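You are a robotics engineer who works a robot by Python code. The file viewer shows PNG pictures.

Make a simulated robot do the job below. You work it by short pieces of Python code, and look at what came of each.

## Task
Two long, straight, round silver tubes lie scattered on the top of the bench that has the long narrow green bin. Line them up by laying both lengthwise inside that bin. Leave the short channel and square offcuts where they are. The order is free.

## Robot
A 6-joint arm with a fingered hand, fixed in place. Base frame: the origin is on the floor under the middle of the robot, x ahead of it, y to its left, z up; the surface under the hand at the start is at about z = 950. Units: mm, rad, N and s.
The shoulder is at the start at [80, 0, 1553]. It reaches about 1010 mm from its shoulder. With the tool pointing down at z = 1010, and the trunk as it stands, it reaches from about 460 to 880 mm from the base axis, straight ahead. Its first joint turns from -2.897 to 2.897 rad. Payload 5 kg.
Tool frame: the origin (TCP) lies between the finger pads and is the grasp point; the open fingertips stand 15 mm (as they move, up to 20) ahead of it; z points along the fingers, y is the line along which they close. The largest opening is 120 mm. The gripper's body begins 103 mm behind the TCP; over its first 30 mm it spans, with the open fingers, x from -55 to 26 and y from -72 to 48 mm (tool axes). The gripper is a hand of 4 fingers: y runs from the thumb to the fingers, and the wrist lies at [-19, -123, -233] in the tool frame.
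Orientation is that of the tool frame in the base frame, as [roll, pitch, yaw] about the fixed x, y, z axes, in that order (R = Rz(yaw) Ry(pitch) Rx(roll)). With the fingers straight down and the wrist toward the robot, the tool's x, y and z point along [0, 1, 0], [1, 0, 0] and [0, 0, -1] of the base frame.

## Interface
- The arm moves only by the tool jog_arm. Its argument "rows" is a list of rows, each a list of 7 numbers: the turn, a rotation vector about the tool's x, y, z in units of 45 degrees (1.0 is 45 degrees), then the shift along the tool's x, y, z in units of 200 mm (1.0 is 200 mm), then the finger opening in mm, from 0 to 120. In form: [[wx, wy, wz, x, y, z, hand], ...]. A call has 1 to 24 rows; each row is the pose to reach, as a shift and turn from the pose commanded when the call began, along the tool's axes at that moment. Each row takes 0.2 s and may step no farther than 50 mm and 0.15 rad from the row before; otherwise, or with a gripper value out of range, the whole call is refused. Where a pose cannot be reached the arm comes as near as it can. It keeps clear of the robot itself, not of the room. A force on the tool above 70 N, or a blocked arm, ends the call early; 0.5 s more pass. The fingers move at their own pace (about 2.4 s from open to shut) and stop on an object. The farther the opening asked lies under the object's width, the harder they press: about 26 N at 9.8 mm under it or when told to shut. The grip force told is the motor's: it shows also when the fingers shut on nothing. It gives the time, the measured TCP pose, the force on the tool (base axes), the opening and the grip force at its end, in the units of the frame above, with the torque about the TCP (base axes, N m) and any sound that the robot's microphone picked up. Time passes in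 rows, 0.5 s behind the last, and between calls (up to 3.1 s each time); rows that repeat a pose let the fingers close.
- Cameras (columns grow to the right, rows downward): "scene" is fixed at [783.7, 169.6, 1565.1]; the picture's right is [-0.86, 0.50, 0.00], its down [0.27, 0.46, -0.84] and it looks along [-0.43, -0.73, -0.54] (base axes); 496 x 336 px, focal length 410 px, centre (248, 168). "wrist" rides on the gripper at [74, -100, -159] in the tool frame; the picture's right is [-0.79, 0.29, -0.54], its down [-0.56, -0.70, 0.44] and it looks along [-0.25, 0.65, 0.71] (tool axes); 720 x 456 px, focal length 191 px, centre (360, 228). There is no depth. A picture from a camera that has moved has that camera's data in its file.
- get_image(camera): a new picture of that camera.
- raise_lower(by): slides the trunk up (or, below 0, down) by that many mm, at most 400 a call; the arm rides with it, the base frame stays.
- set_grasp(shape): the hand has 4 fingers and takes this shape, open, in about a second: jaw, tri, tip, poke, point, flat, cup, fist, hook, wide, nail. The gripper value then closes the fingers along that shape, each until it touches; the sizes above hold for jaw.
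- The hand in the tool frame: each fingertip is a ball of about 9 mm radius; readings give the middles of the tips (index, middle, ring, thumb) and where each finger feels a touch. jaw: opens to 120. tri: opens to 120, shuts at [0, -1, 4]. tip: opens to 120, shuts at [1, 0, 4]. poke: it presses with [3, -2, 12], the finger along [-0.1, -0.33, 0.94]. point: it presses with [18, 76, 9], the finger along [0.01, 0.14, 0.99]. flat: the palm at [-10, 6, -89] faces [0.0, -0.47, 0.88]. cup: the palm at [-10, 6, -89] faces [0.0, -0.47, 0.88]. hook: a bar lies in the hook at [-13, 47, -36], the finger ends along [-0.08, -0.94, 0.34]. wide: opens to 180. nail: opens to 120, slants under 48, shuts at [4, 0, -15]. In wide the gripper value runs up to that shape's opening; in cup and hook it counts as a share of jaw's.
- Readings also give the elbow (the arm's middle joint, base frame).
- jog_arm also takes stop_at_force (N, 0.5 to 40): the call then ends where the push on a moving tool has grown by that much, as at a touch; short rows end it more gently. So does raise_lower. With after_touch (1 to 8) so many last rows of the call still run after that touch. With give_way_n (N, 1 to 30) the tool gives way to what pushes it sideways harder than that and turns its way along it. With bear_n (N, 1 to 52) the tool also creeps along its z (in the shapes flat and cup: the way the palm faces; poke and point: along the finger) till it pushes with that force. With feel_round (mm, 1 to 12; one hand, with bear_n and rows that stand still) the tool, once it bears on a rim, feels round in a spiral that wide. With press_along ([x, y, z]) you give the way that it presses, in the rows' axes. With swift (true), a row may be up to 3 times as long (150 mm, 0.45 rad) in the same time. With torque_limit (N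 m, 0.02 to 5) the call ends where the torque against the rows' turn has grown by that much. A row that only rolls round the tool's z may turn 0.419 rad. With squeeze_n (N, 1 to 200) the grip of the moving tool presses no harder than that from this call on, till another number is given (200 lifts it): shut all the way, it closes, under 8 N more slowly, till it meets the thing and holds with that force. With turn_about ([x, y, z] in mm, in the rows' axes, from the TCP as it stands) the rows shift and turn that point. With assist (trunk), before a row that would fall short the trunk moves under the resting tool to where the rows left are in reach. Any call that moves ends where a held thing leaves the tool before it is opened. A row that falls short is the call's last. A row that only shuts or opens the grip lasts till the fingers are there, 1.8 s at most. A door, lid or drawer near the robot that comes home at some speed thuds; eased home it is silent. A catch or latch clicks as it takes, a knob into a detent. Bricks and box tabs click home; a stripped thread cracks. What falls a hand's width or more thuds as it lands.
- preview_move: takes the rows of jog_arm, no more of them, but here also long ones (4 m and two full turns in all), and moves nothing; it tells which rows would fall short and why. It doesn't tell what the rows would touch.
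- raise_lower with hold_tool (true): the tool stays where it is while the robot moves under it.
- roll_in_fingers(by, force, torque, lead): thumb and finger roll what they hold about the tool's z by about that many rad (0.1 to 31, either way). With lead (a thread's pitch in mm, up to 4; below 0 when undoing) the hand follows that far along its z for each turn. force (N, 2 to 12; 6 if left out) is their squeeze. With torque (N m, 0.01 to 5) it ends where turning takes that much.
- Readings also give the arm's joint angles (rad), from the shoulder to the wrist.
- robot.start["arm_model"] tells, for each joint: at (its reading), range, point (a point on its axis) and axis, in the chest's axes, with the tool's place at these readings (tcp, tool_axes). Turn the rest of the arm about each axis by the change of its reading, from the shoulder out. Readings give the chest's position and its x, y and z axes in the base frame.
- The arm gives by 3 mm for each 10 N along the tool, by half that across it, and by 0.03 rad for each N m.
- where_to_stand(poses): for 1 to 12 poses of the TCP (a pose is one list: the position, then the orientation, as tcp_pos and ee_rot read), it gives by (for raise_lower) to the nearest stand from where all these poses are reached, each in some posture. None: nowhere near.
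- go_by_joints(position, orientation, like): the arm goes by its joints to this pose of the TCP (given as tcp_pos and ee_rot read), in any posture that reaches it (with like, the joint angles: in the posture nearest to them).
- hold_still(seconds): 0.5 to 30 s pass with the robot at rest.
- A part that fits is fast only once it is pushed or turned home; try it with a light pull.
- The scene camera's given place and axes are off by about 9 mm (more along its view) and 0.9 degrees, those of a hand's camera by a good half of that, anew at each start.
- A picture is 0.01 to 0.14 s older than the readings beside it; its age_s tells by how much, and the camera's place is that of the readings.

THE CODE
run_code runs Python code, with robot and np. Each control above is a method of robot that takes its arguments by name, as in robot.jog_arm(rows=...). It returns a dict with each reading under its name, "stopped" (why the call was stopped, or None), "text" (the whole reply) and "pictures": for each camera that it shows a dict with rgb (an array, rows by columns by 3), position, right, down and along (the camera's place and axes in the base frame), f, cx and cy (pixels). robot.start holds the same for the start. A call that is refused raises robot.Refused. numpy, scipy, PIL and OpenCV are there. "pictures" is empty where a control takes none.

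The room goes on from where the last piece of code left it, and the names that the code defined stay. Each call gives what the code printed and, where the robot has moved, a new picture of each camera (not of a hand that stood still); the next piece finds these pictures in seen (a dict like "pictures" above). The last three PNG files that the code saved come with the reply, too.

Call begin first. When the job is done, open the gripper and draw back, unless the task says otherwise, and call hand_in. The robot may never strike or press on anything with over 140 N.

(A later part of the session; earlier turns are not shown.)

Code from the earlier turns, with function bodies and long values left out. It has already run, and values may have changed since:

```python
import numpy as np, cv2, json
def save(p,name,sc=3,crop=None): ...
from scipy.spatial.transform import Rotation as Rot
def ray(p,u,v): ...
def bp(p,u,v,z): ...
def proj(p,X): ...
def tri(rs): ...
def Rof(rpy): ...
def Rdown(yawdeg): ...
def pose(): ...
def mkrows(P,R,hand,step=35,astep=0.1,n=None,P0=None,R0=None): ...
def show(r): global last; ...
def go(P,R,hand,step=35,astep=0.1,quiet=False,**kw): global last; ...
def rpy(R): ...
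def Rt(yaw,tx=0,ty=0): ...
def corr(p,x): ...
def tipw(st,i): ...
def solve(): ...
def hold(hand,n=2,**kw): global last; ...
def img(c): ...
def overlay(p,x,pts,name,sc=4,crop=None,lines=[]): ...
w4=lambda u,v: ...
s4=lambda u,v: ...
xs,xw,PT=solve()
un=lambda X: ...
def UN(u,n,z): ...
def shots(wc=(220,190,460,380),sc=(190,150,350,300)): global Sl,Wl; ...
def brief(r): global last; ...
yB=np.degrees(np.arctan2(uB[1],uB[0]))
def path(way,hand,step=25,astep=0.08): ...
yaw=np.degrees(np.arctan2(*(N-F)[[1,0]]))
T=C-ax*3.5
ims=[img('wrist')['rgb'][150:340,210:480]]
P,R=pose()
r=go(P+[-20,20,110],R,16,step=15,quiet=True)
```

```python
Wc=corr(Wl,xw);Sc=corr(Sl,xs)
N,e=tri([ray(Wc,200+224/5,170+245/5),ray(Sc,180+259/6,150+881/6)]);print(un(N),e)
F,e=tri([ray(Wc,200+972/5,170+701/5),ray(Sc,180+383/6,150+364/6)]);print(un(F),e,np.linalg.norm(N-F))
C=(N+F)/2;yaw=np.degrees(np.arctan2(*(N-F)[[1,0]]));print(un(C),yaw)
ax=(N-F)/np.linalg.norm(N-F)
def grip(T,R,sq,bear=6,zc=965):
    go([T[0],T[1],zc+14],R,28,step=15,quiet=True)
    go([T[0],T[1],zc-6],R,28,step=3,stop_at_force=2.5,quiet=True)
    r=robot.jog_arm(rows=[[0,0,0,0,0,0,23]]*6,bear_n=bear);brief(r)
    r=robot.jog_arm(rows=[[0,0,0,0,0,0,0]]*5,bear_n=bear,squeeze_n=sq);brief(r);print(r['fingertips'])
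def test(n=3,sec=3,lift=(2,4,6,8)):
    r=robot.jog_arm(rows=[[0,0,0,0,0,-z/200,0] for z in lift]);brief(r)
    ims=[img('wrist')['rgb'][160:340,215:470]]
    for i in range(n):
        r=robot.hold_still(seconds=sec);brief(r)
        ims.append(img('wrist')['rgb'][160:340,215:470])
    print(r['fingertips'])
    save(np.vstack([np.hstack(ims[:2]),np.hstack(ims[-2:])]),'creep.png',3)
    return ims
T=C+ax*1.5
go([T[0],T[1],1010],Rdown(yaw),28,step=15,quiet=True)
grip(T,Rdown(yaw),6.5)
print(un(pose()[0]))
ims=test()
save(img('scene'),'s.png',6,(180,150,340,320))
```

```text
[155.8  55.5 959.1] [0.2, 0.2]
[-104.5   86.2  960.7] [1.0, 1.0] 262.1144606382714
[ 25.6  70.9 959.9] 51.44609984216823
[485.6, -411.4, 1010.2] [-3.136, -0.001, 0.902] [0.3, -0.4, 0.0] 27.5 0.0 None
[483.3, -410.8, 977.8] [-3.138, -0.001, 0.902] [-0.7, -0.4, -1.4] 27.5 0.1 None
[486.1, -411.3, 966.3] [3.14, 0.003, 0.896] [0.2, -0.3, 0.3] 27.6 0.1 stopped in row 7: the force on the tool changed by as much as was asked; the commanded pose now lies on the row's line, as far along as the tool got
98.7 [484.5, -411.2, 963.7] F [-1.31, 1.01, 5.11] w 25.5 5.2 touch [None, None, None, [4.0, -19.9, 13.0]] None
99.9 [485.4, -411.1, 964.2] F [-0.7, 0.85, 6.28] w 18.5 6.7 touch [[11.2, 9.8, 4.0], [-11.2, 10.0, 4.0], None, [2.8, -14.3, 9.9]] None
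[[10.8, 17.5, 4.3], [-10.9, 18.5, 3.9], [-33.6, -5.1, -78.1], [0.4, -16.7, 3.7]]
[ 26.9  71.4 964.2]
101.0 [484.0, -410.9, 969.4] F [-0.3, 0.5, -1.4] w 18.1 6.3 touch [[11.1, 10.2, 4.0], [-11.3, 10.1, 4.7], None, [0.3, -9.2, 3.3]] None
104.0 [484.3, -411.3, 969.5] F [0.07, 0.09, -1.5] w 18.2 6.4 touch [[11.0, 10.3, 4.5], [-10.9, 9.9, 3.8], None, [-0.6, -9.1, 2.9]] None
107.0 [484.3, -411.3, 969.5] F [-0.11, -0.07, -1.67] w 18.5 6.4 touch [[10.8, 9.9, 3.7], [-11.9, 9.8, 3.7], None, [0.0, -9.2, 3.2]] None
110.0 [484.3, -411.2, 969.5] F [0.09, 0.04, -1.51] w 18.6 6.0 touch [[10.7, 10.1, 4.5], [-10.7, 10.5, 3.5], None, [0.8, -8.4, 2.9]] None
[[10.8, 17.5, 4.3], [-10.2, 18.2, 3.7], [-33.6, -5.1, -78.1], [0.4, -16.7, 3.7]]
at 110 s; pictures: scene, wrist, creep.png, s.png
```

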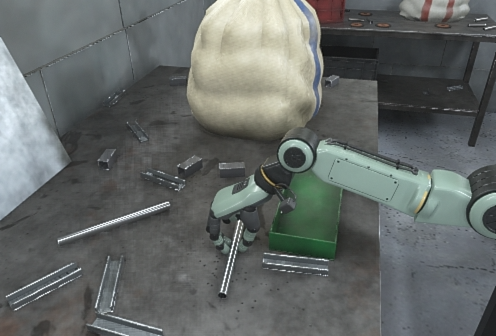

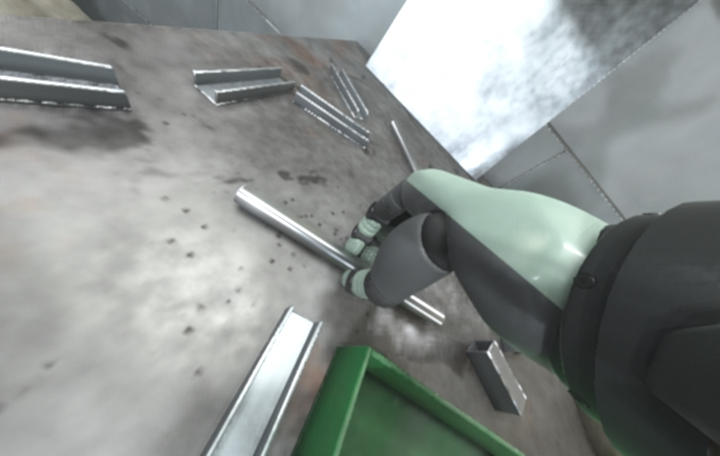

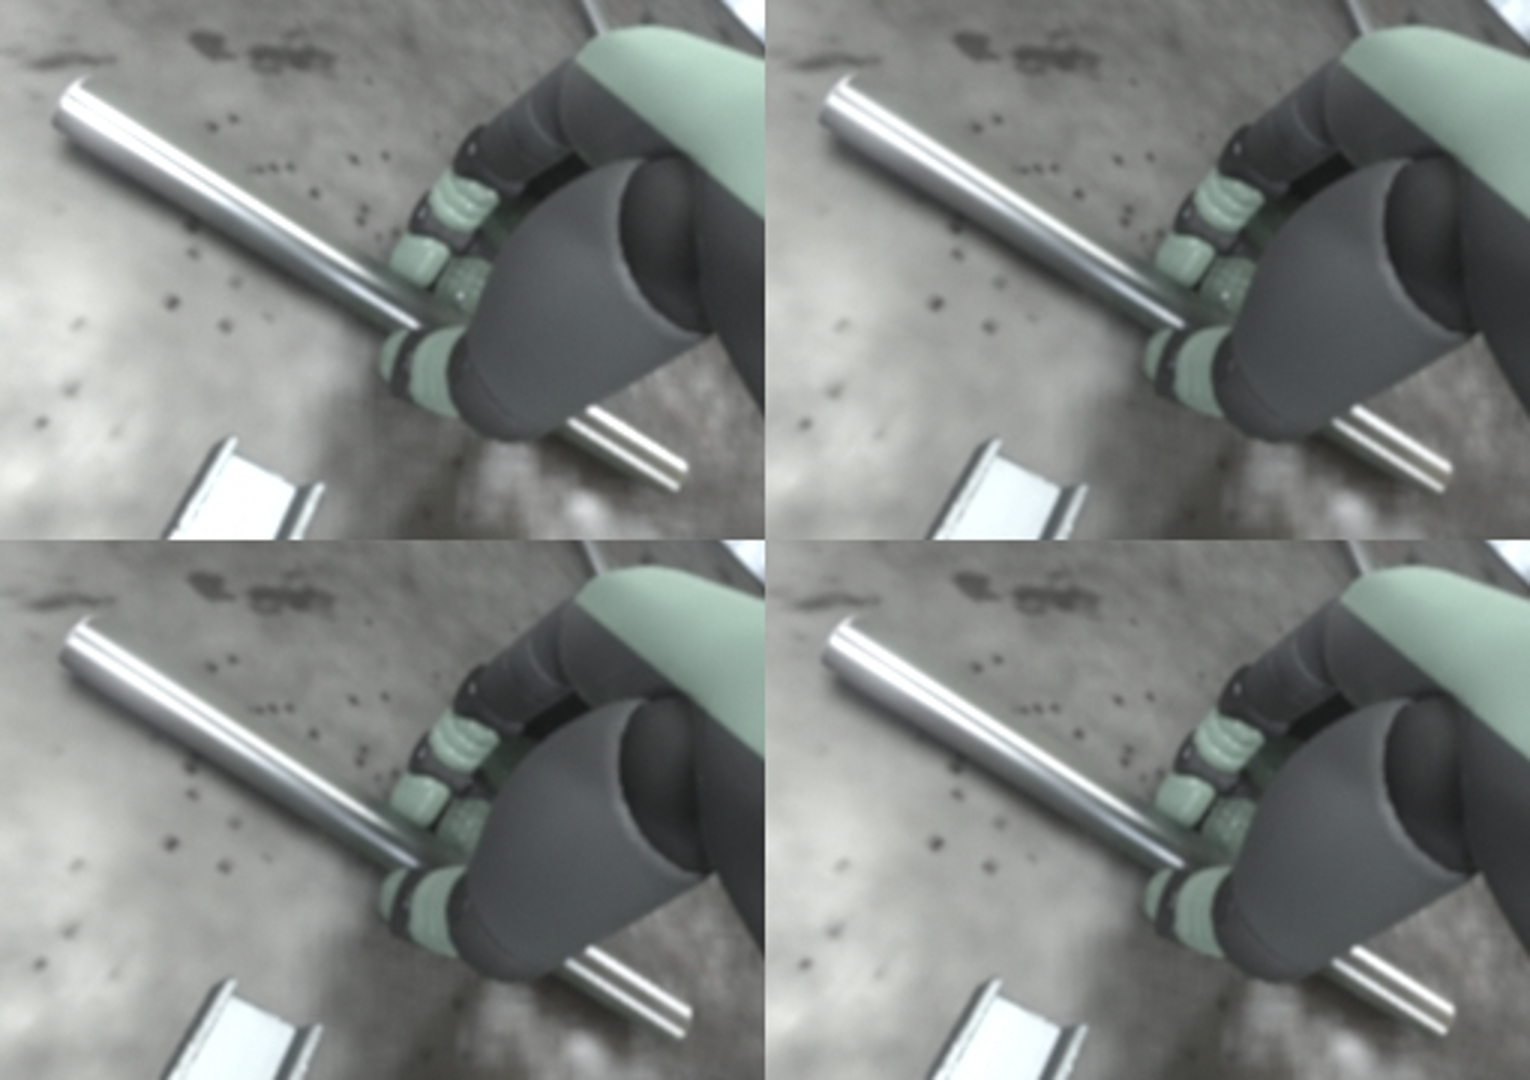

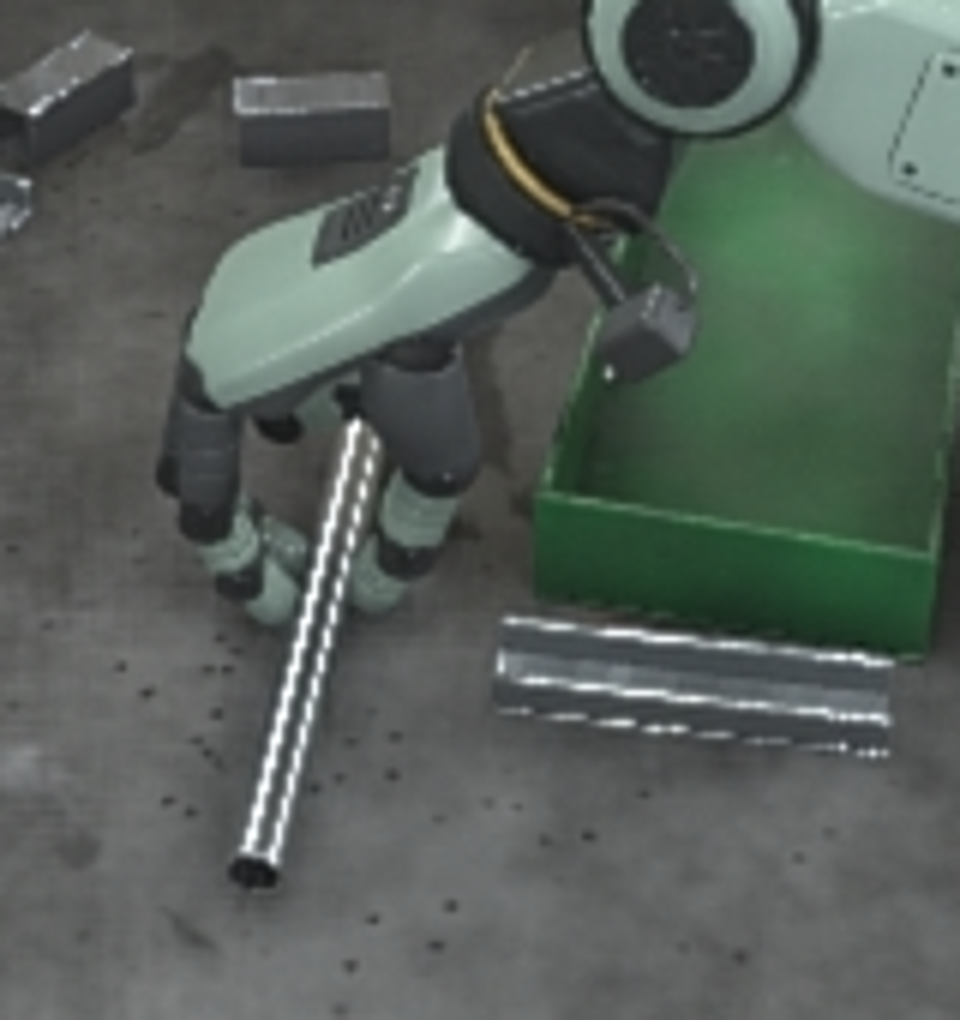

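```python
def sm(n): 
    t=np.arange(1,n+1)/n; return 0.5-0.5*np.cos(np.pi*t)
ims=[img('wrist')['rgb'][160:340,215:470]]
for k in range(3):
    rows=[[0,0,0,0,0,-10*a/200,0] for a in sm(3)]+[[0,0,0,30*a/200,0,-10/200,0] for a in sm(4)]+[[0,0,0,30*(1-a)/200,0,-10/200,0] for a in sm(4)]+[[0,0,0,0,0,-10*(1-a)/200,0] for a in sm(3)]
    r=robot.jog_arm(rows=rows);brief(r);print(r['fingertips'])
    ims.append(img('wrist')['rgb'][160:340,215:470])
    if r['stopped'] or r['width']<17.3: break
save(np.vstack([np.hstack(ims[:2]),np.hstack(ims[-2:])]),'creep.png',3)
```

```text
113.1 [484.4, -411.4, 969.6] F [-0.5, -0.2, -1.7] w 18.6 6.5 touch [[11.1, 9.8, 4.4], [-11.8, 9.9, 3.3], None, [0.0, -9.6, 2.6]] None
[[10.8, 17.5, 4.3], [-10.2, 18.2, 3.7], [-33.6, -5.1, -78.1], [0.4, -16.7, 3.7]]
116.4 [486.3, -410.5, 968.7] F [-0.3, -0.5, -1.8] w 18.6 6.4 touch [[10.9, 9.2, 3.5], [-11.5, 11.3, 3.6], None, [0.0, -8.2, 3.6]] None
[[10.8, 17.5, 4.3], [-10.2, 18.2, 3.7], [-33.6, -5.1, -78.1], [-0.9, -16.1, 2.9]]
119.4 [484.1, -411.2, 968.2] F [-0.6, -0.6, -1.0] w 18.6 6.5 touch [[11.2, 10.1, 3.5], [-10.8, 11.3, 4.1], None, [0.5, -7.9, 3.0]] None
[[10.8, 17.5, 4.3], [-10.2, 18.2, 3.7], [-33.6, -5.1, -78.1], [0.5, -16.3, 3.9]]
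at 119 s; pictures: scene, wrist, creep.png
```

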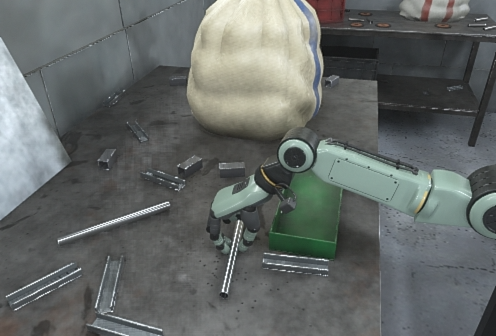

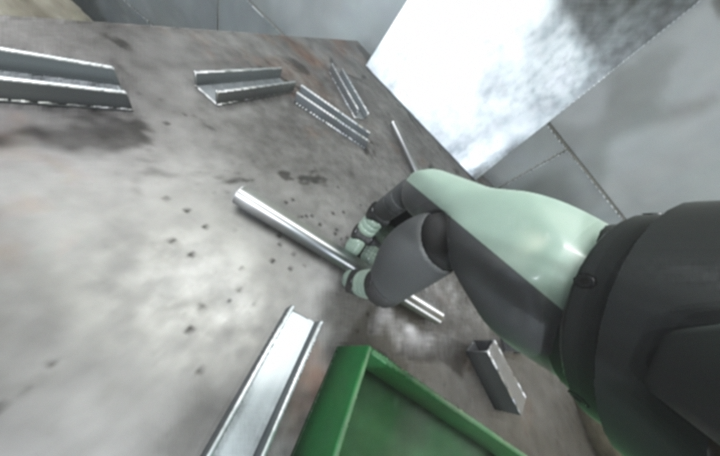

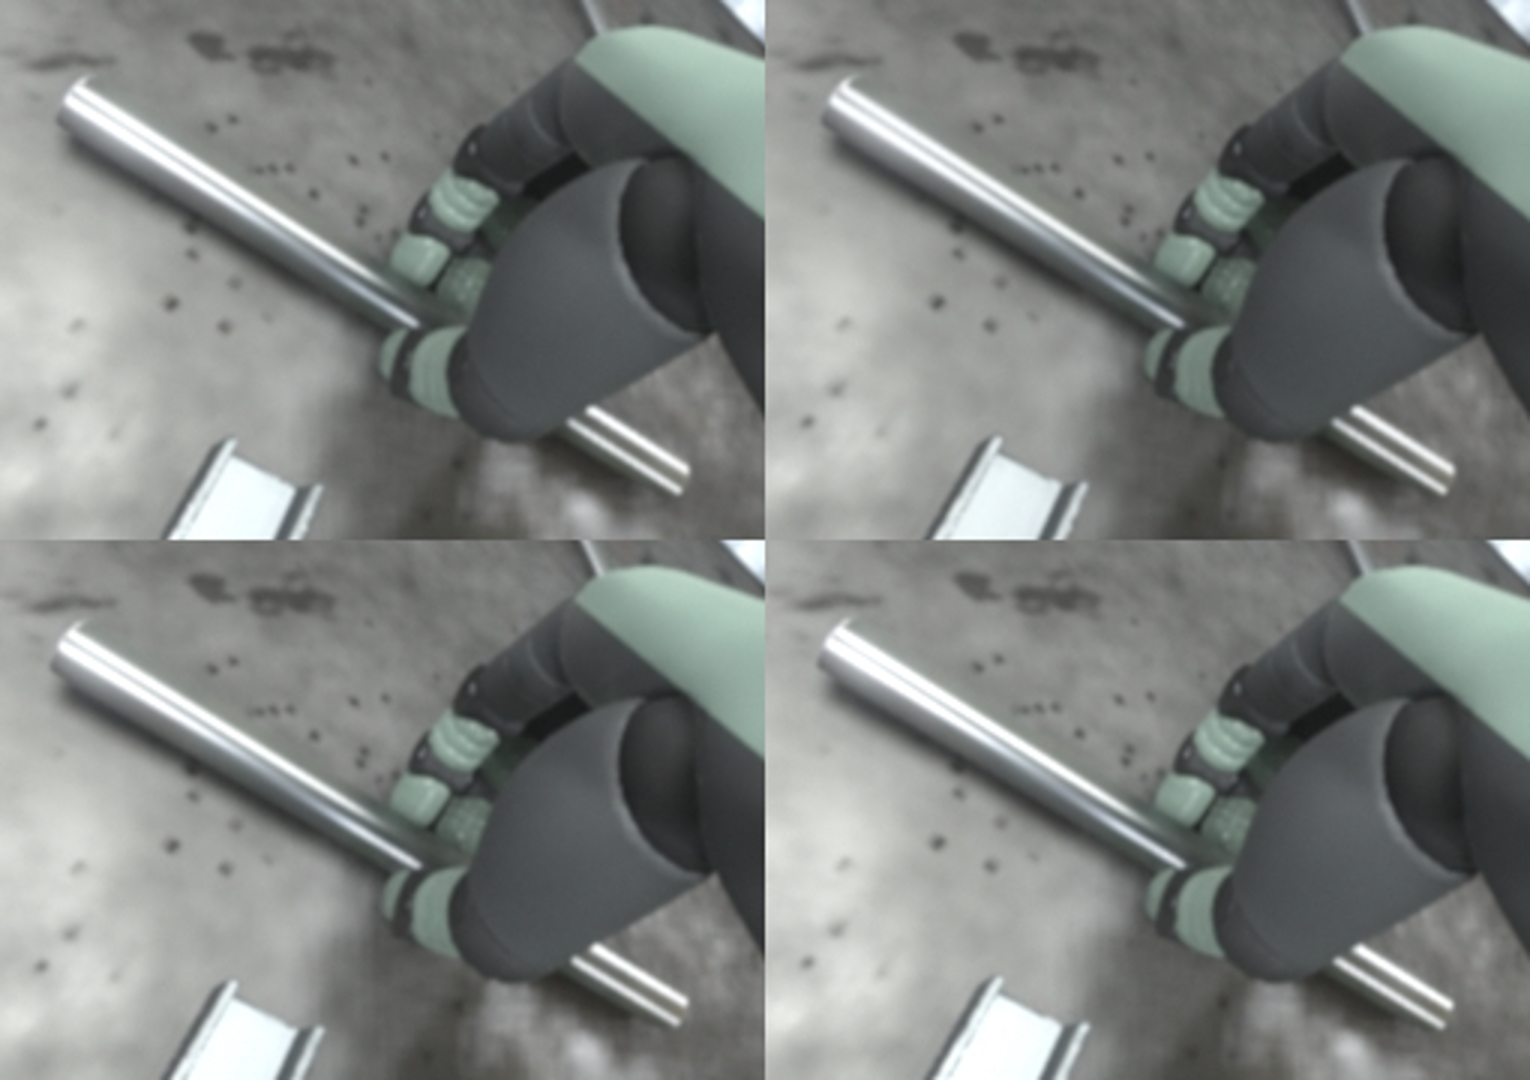

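```python
def spath(way,hand):
    # way: list of (P,R,n) eased segments
    P0,R0=pose();rows=[];Pa,Ra=P0,R0
    for P,R,n in way:
        P=np.array(P,float);w=Rot.from_matrix(Ra.T@R).as_rotvec()
        for a in sm(n):
            Pi=Pa+(P-Pa)*a;Ri=Ra@Rot.from_rotvec(w*a).as_matrix()
            rows.append(list(map(float,np.r_[Rot.from_matrix(R0.T@Ri).as_rotvec()/(np.pi/4),R0.T@(Pi-P0)/200,hand])))
        Pa,Ra=P,R
    return rows
def held(r):
    t=r.get('touch'); return (not r['stopped']) and r['width']>17 and t is not None and t[0] is not None and t[1] is not None and t[3] is not None
r=robot.jog_arm(rows=[[0,0,0,0,0,z/200,0] for z in (1.5,3)]);brief(r)
r=robot.jog_arm(rows=[[0,0,0,0,0,0,24]]*7,bear_n=6);brief(r)
r=robot.jog_arm(rows=[[0,0,0,0,0,0,0]]*5,bear_n=6,squeeze_n=6.5);brief(r)
r=robot.jog_arm(rows=[[0,0,0,0,0,-z/200,0] for z in (2,4,7,10)]);brief(r)
if held(r):
    P,R=pose()
    rows=spath([([P[0],P[1],1027],R,7),(UN(-180,-83,1027),Rdown(yB),17)],0)
    r=robot.jog_arm(rows=rows);brief(r);print(un(pose()[0]))
    if held(r):
        Wm=img('wrist');save(Wm,'wm.png',2)
        r=robot.jog_arm(rows=spath([(UN(-180,-83,978),Rdown(yB),8)],0),stop_at_force=4);brief(r)
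        if not r['stopped']:
            r=go(UN(-180,-83,962),Rdown(yB),0,step=2.5,stop_at_force=3)
print(un(pose()[0]))
shots(wc=(150,130,520,420),sc=(230,90,400,280))
```

```text
120.1 [486.3, -412.0, 967.2] F [0.2, -0.4, -1.5] w 18.6 6.2 touch [[10.3, 10.2, 3.3], [-10.6, 11.6, 4.0], None, [0.6, -7.1, 3.7]] None
122.4 [485.2, -411.4, 965.4] F [0.22, -0.42, 2.68] w 24.1 0.1 touch [None, None, None, [4.5, -25.0, 15.6]] None
124.2 [484.3, -410.6, 965.3] F [-1.57, 1.23, 5.97] w 13.5 6.5 touch [[11.2, 9.1, 4.6], [-11.9, 9.1, 5.0], None, [1.8, -16.3, 9.1]] None
125.5 [485.9, -411.0, 973.4] F [-0.2, 0.6, -0.6] w 14.1 6.2 touch [[12.2, 8.6, 4.5], [-11.8, 8.9, 4.2], None, [-0.2, -9.7, 4.0]] None
[ 27.4  71.7 973.4]
at 125 s; pictures: scene, wrist, w.png, s.png
```

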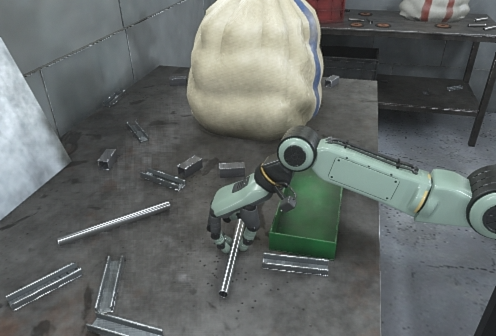

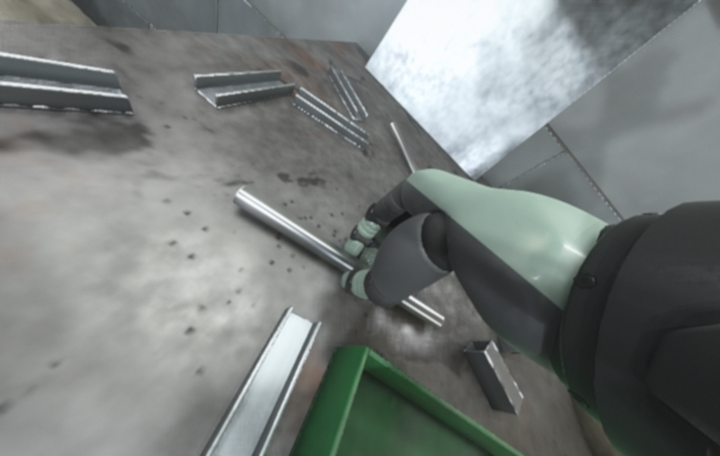

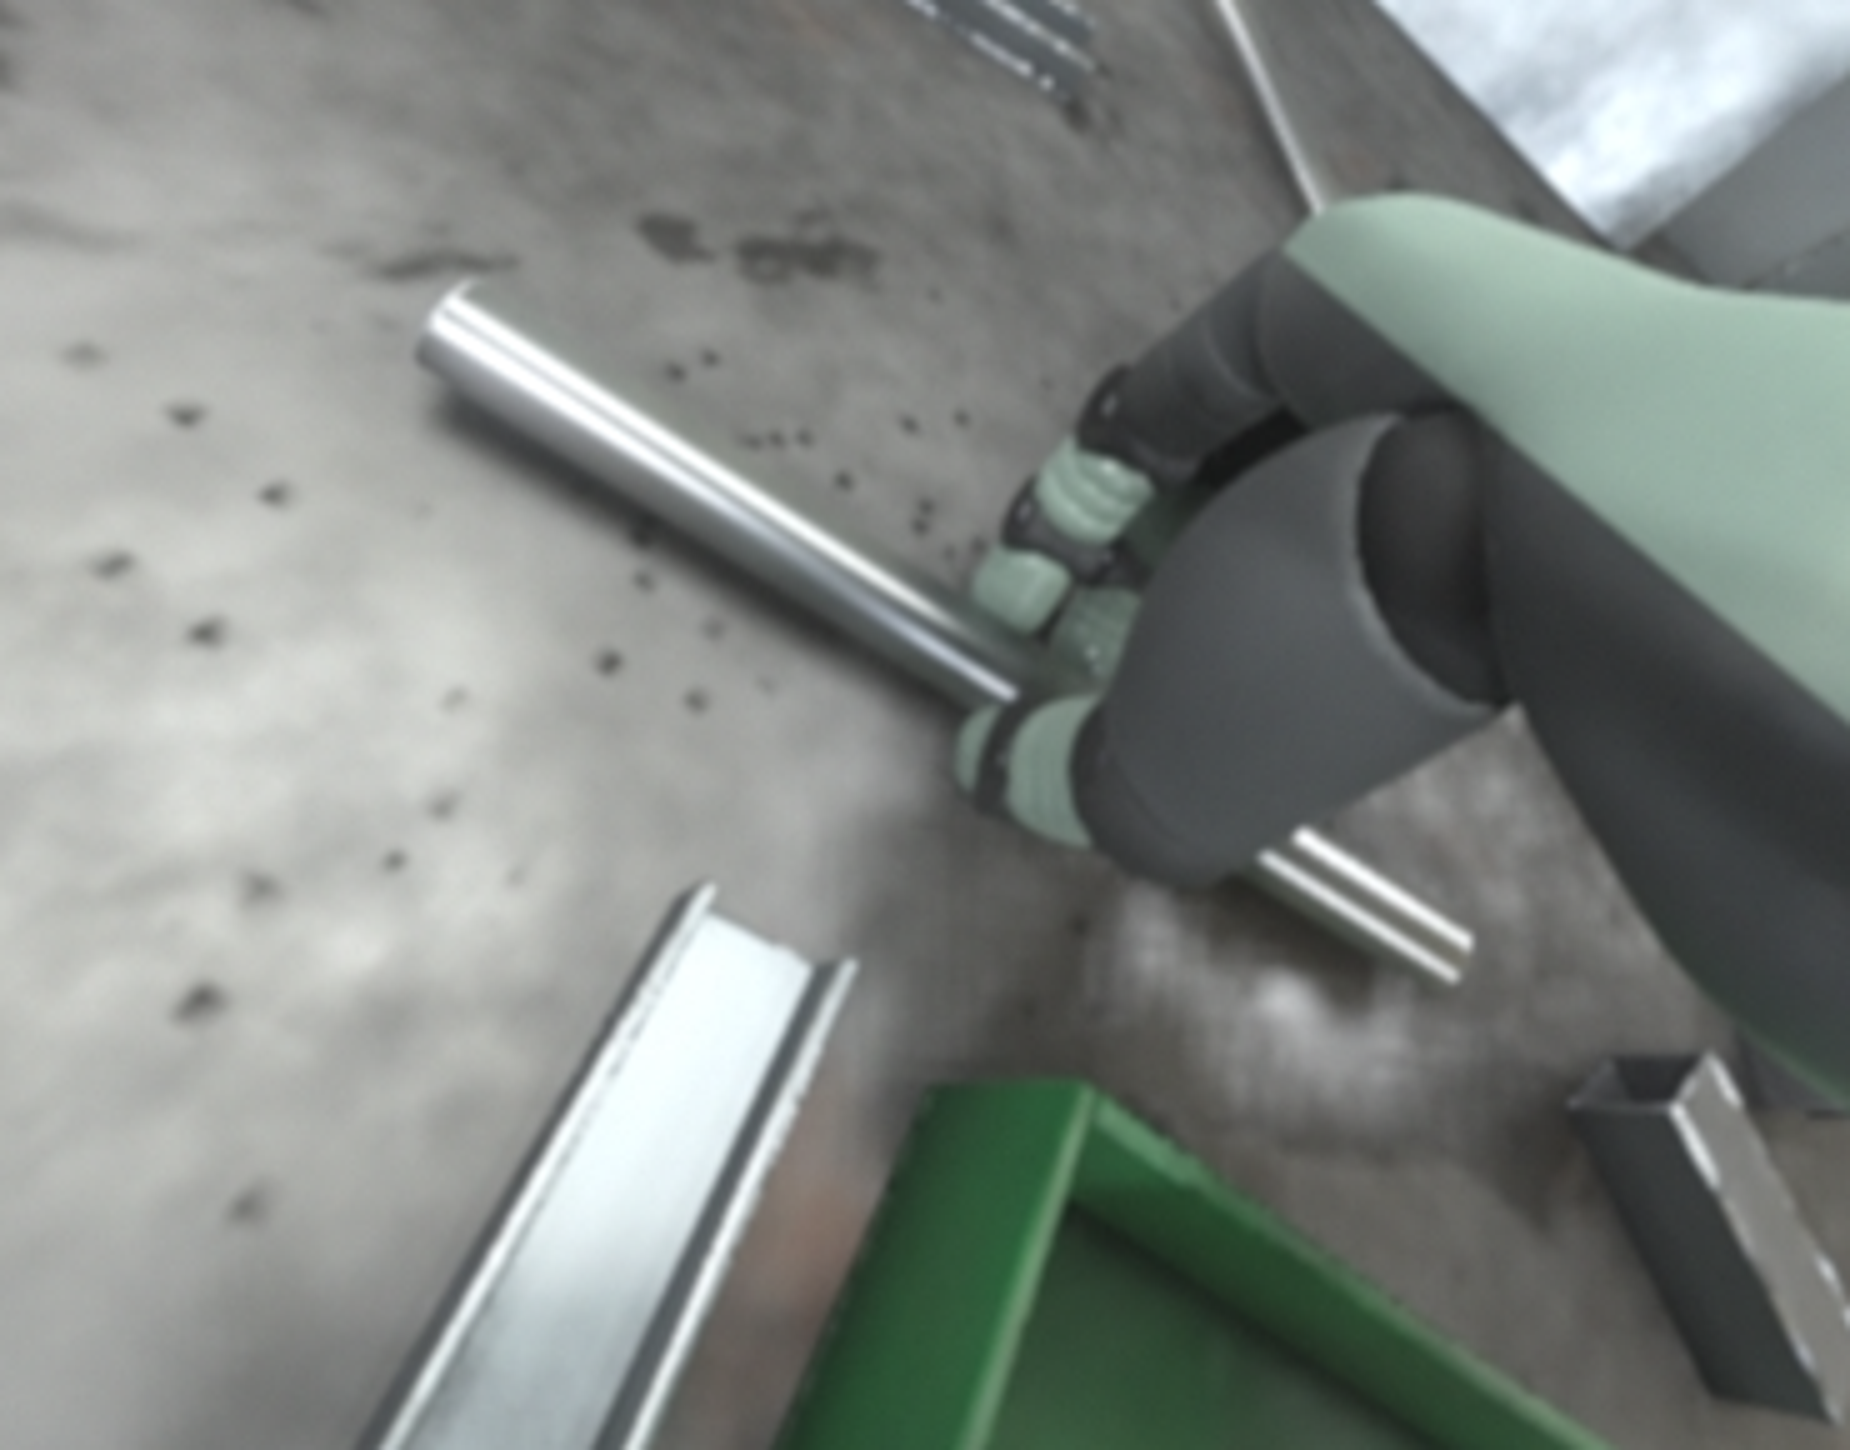

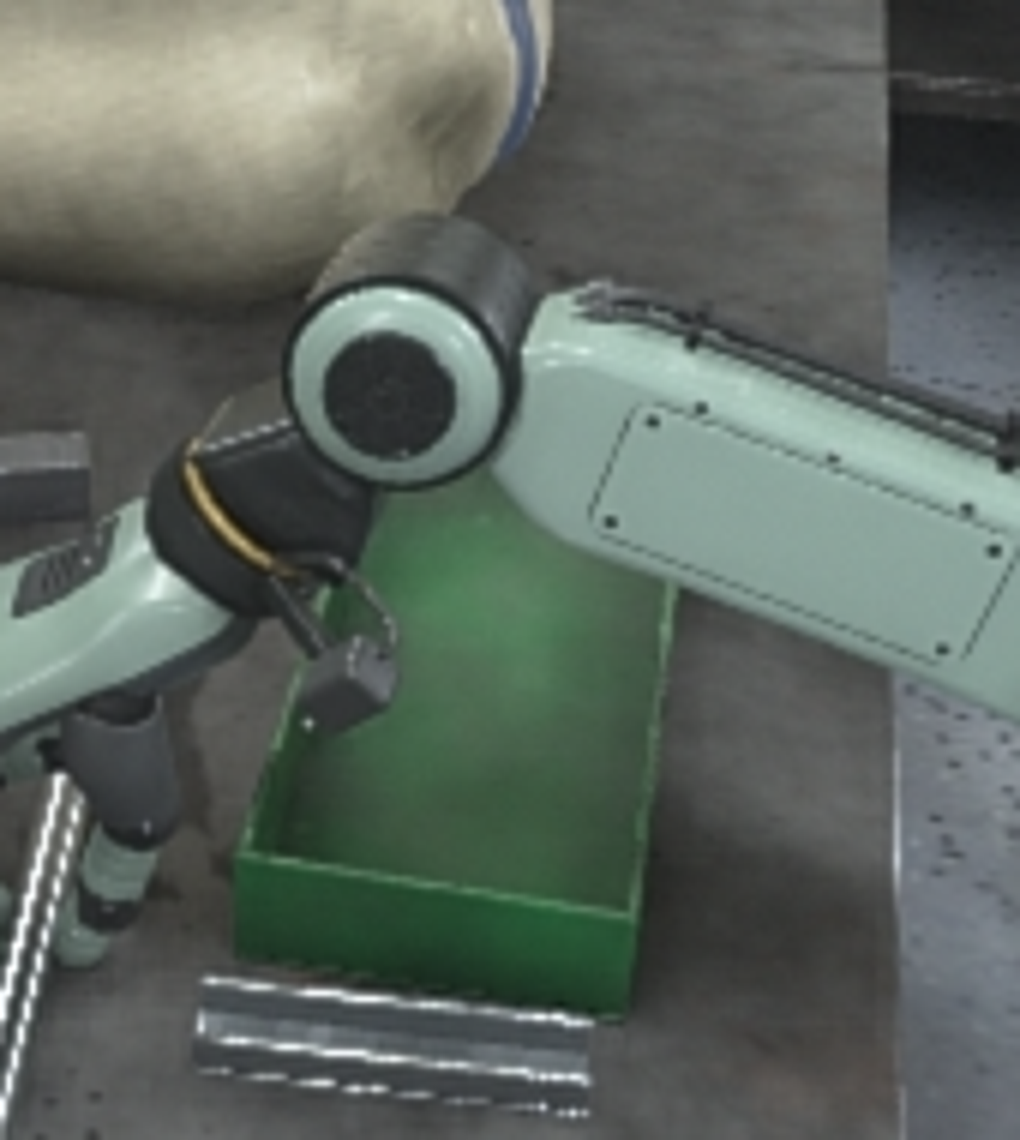

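```python
def held(r):
    t=r.get('touch')
    return (not r['stopped']) and t is not None and t[0] is not None and t[1] is not None and t[3] is not None and (t[0][1]+t[1][1])/2-t[3][1]>16.5
r=robot.hold_still(seconds=1);brief(r);print(r['fingertips'])
if held(r) and r['mean force'][2]<-1.1 and r['width']>13.2:
    P,R=pose()
    rows=spath([([P[0],P[1],1027],R,7),(UN(-180,-83,1027),Rdown(yB),17)],0)
    r=robot.jog_arm(rows=rows);brief(r);print(un(pose()[0]))
    if held(r):
        Wm=img('wrist');save(Wm,'wm.png',2)
        r=robot.jog_arm(rows=spath([(UN(-180,-83,978),Rdown(yB),8)],0),stop_at_force=4);brief(r)
        if not r['stopped']:
            r=go(UN(-180,-83,962),Rdown(yB),0,step=2.5,stop_at_force=3)
print(un(pose()[0]))
shots(wc=(150,130,520,420),sc=(230,90,400,280))
```

```text
126.5 [485.9, -411.0, 973.4] F [-0.31, -0.31, -1.44] w 14.1 6.4 touch [[12.9, 9.2, 5.5], [-12.5, 9.7, 4.6], None, [0.0, -9.8, 4.0]] None
[[11.3, 16.3, 5.4], [-12.3, 15.8, 4.8], [-33.2, -6.2, -77.4], [0.0, -18.1, 3.9]]
131.7 [230.1, -446.7, 1026.5] F [-0.1, 0.4, -1.3] w 14.2 7.0 touch [[11.3, 7.8, 4.1], [-11.1, 9.3, 4.7], None, [-0.4, -11.1, 3.9]] None
[-179.6  -82.8 1026.5]
134.4 [227.7, -446.9, 977.5] F [-0.3, 0.3, -2.1] w 13.0 6.3 touch [[11.0, 9.8, 5.3], [-10.5, 8.3, 5.1], None, [-0.3, -11.1, 4.7]] None
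time: 136.1
tcp_pos: [230.7, -446.7, 970.0]
ee_rot: [3.139, 0.0, 0.783]
ft_force: [-0.4, -0.3, -0.3]
wrist_torque: [0.04, -0.01, -0.04]
width: 13.3
grasp_force: 6.4
shape: tri
fingertips: [[10.4, 15.7, 4.4], [-10.8, 15.4, 4.7], [-32.8, -5.0, -78.0], [0.0, -18.1, 3.9]]
touch: [[10.8, 8.8, 5.4], [-12.2, 8.0, 4.4], -, [0.1, -11.0, 4.3]]
joint angles: [1.442, 0.0, 0.0, 1.85, 0.387, -1.328, -0.646]
elbow: [84.6, -38.4, 1144.4]
joints allow a turn about the tool's z of: [2.094, -1.396]
trunk travel left (down, up): [-832.0, 8.0]
chest position: [0.5, 0.5, 1552.9]
chest axes: [[1.0, 0.0, -0.0001], [0.0, 1.0, 0.0003], [0.0001, -0.0003, 1.0]]
stopped in row 6: the force on the tool changed by as much as was asked; the commanded pose now lies on the row's line, as far along as the tool got
STOPPED stopped in row 6: the force on the tool changed by as much as was asked; the commanded pose now lies on the row's line, as far along as the tool got
[-179.1  -82.4  970. ]
at 136 s; pictures: scene, wrist, wm.png, w.png, s.png
```

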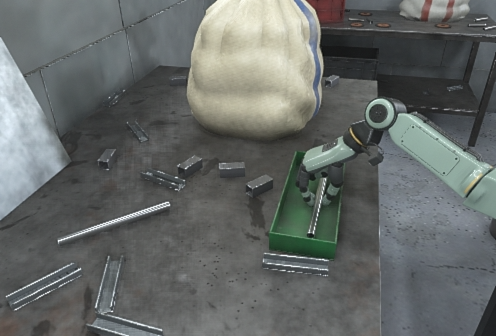

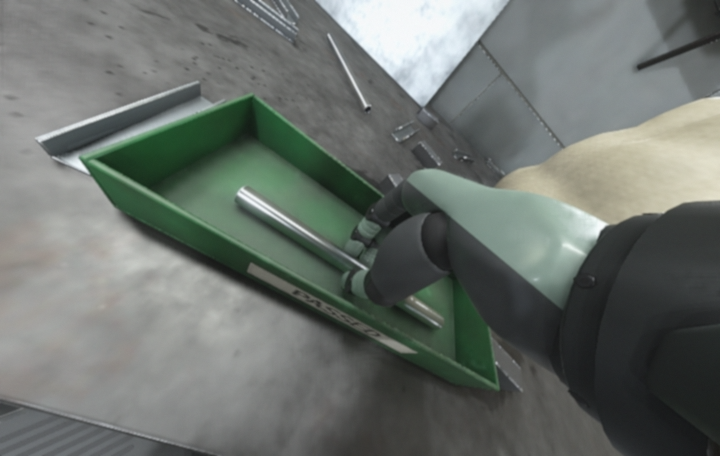

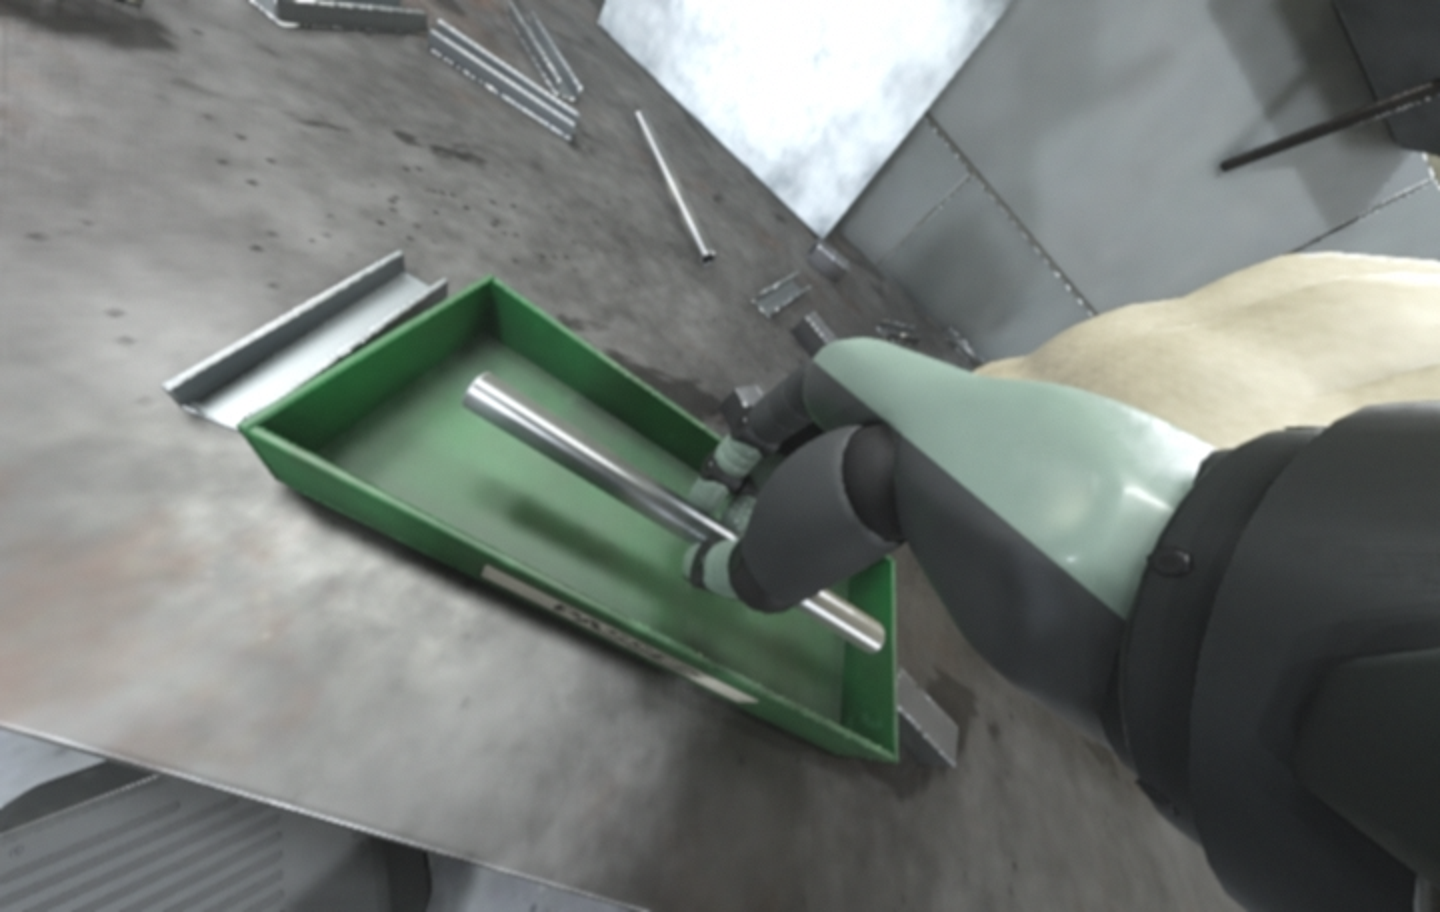

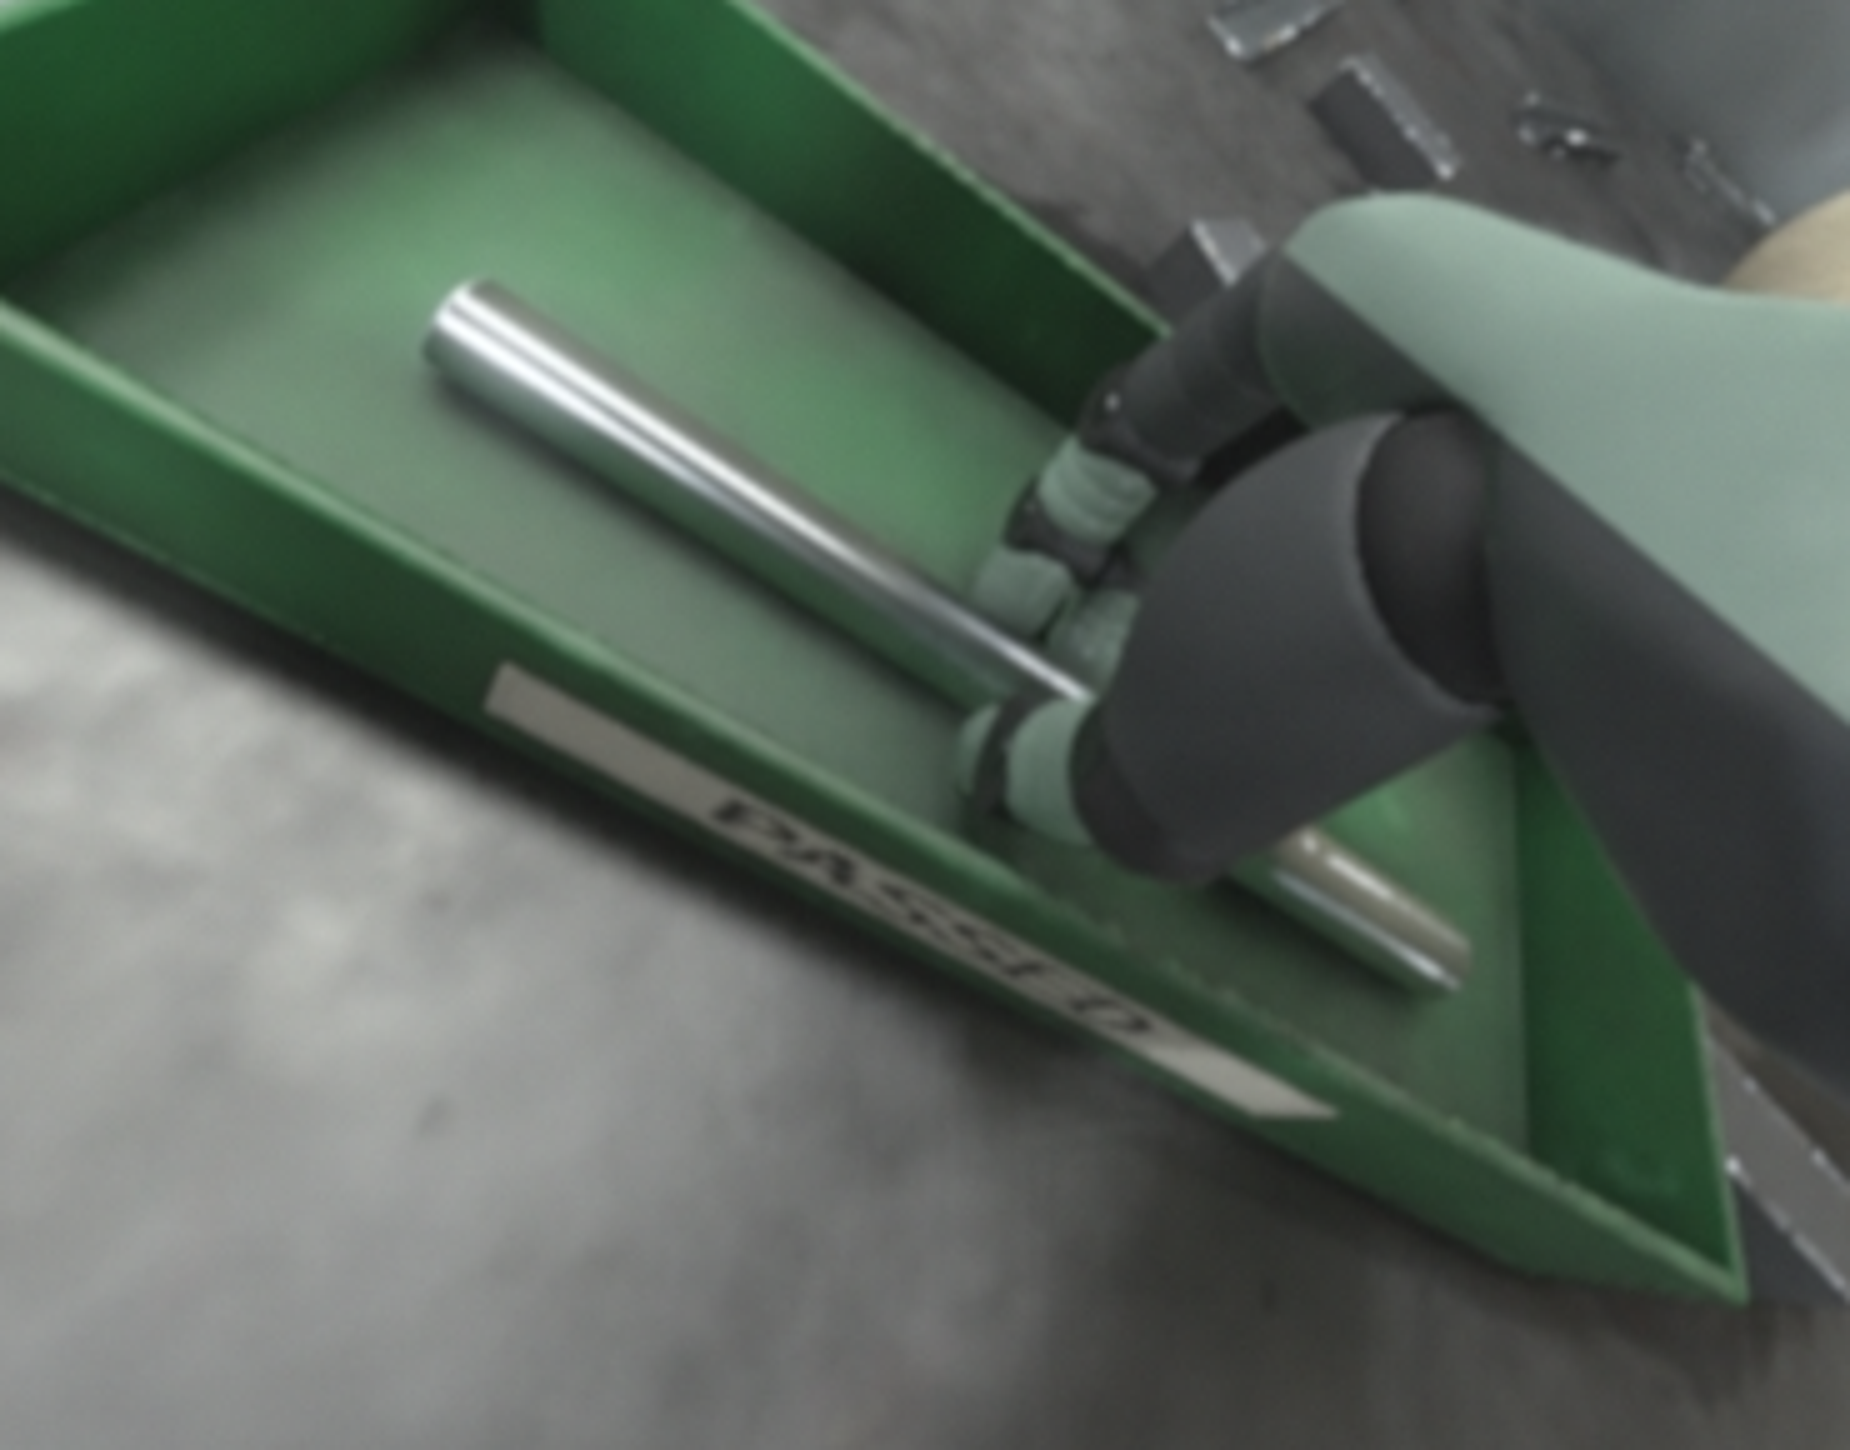

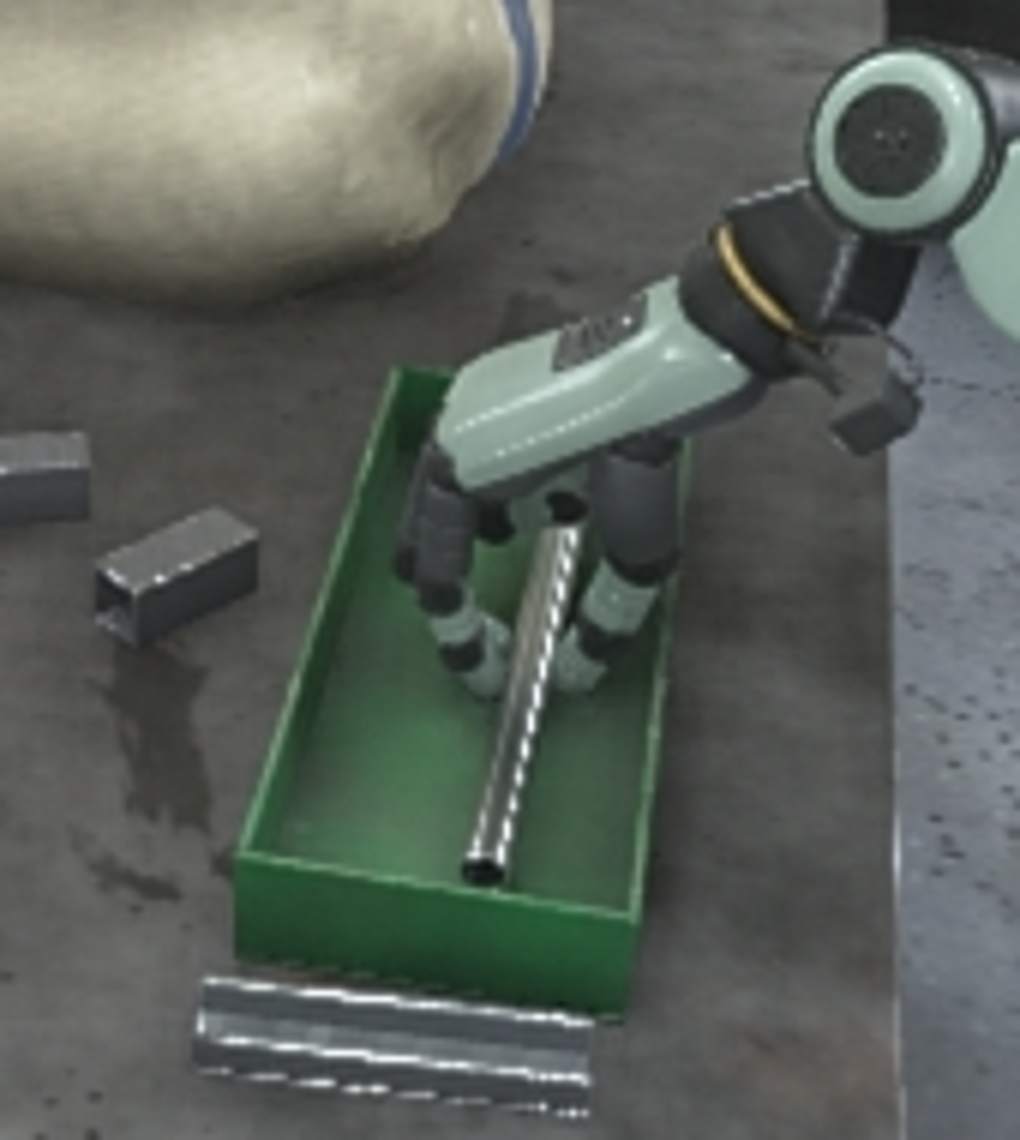

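```python
r=robot.jog_arm(rows=[[0,0,0,0,0,1/200,0]]+[[0,0,0,0,0,1/200,23]]*4);brief(r)
P,R=pose()
r=robot.jog_arm(rows=spath([(P+[0,0,18],R,5),(P+[0,0,100],R,6)],23));brief(r)
shots(wc=(150,130,520,420),sc=(230,90,400,280))
```

```text
138.1 [230.5, -446.5, 969.5] F [0.43, -0.49, 1.77] w 23.6 0.0 touch [None, None, None, [5.2, -28.2, 14.9]] None
140.8 [231.8, -446.4, 1068.2] F [0.7, -0.8, -0.2] w 22.9 0.2 touch None None
at 141 s; pictures: scene, wrist, w.png, s.png
```

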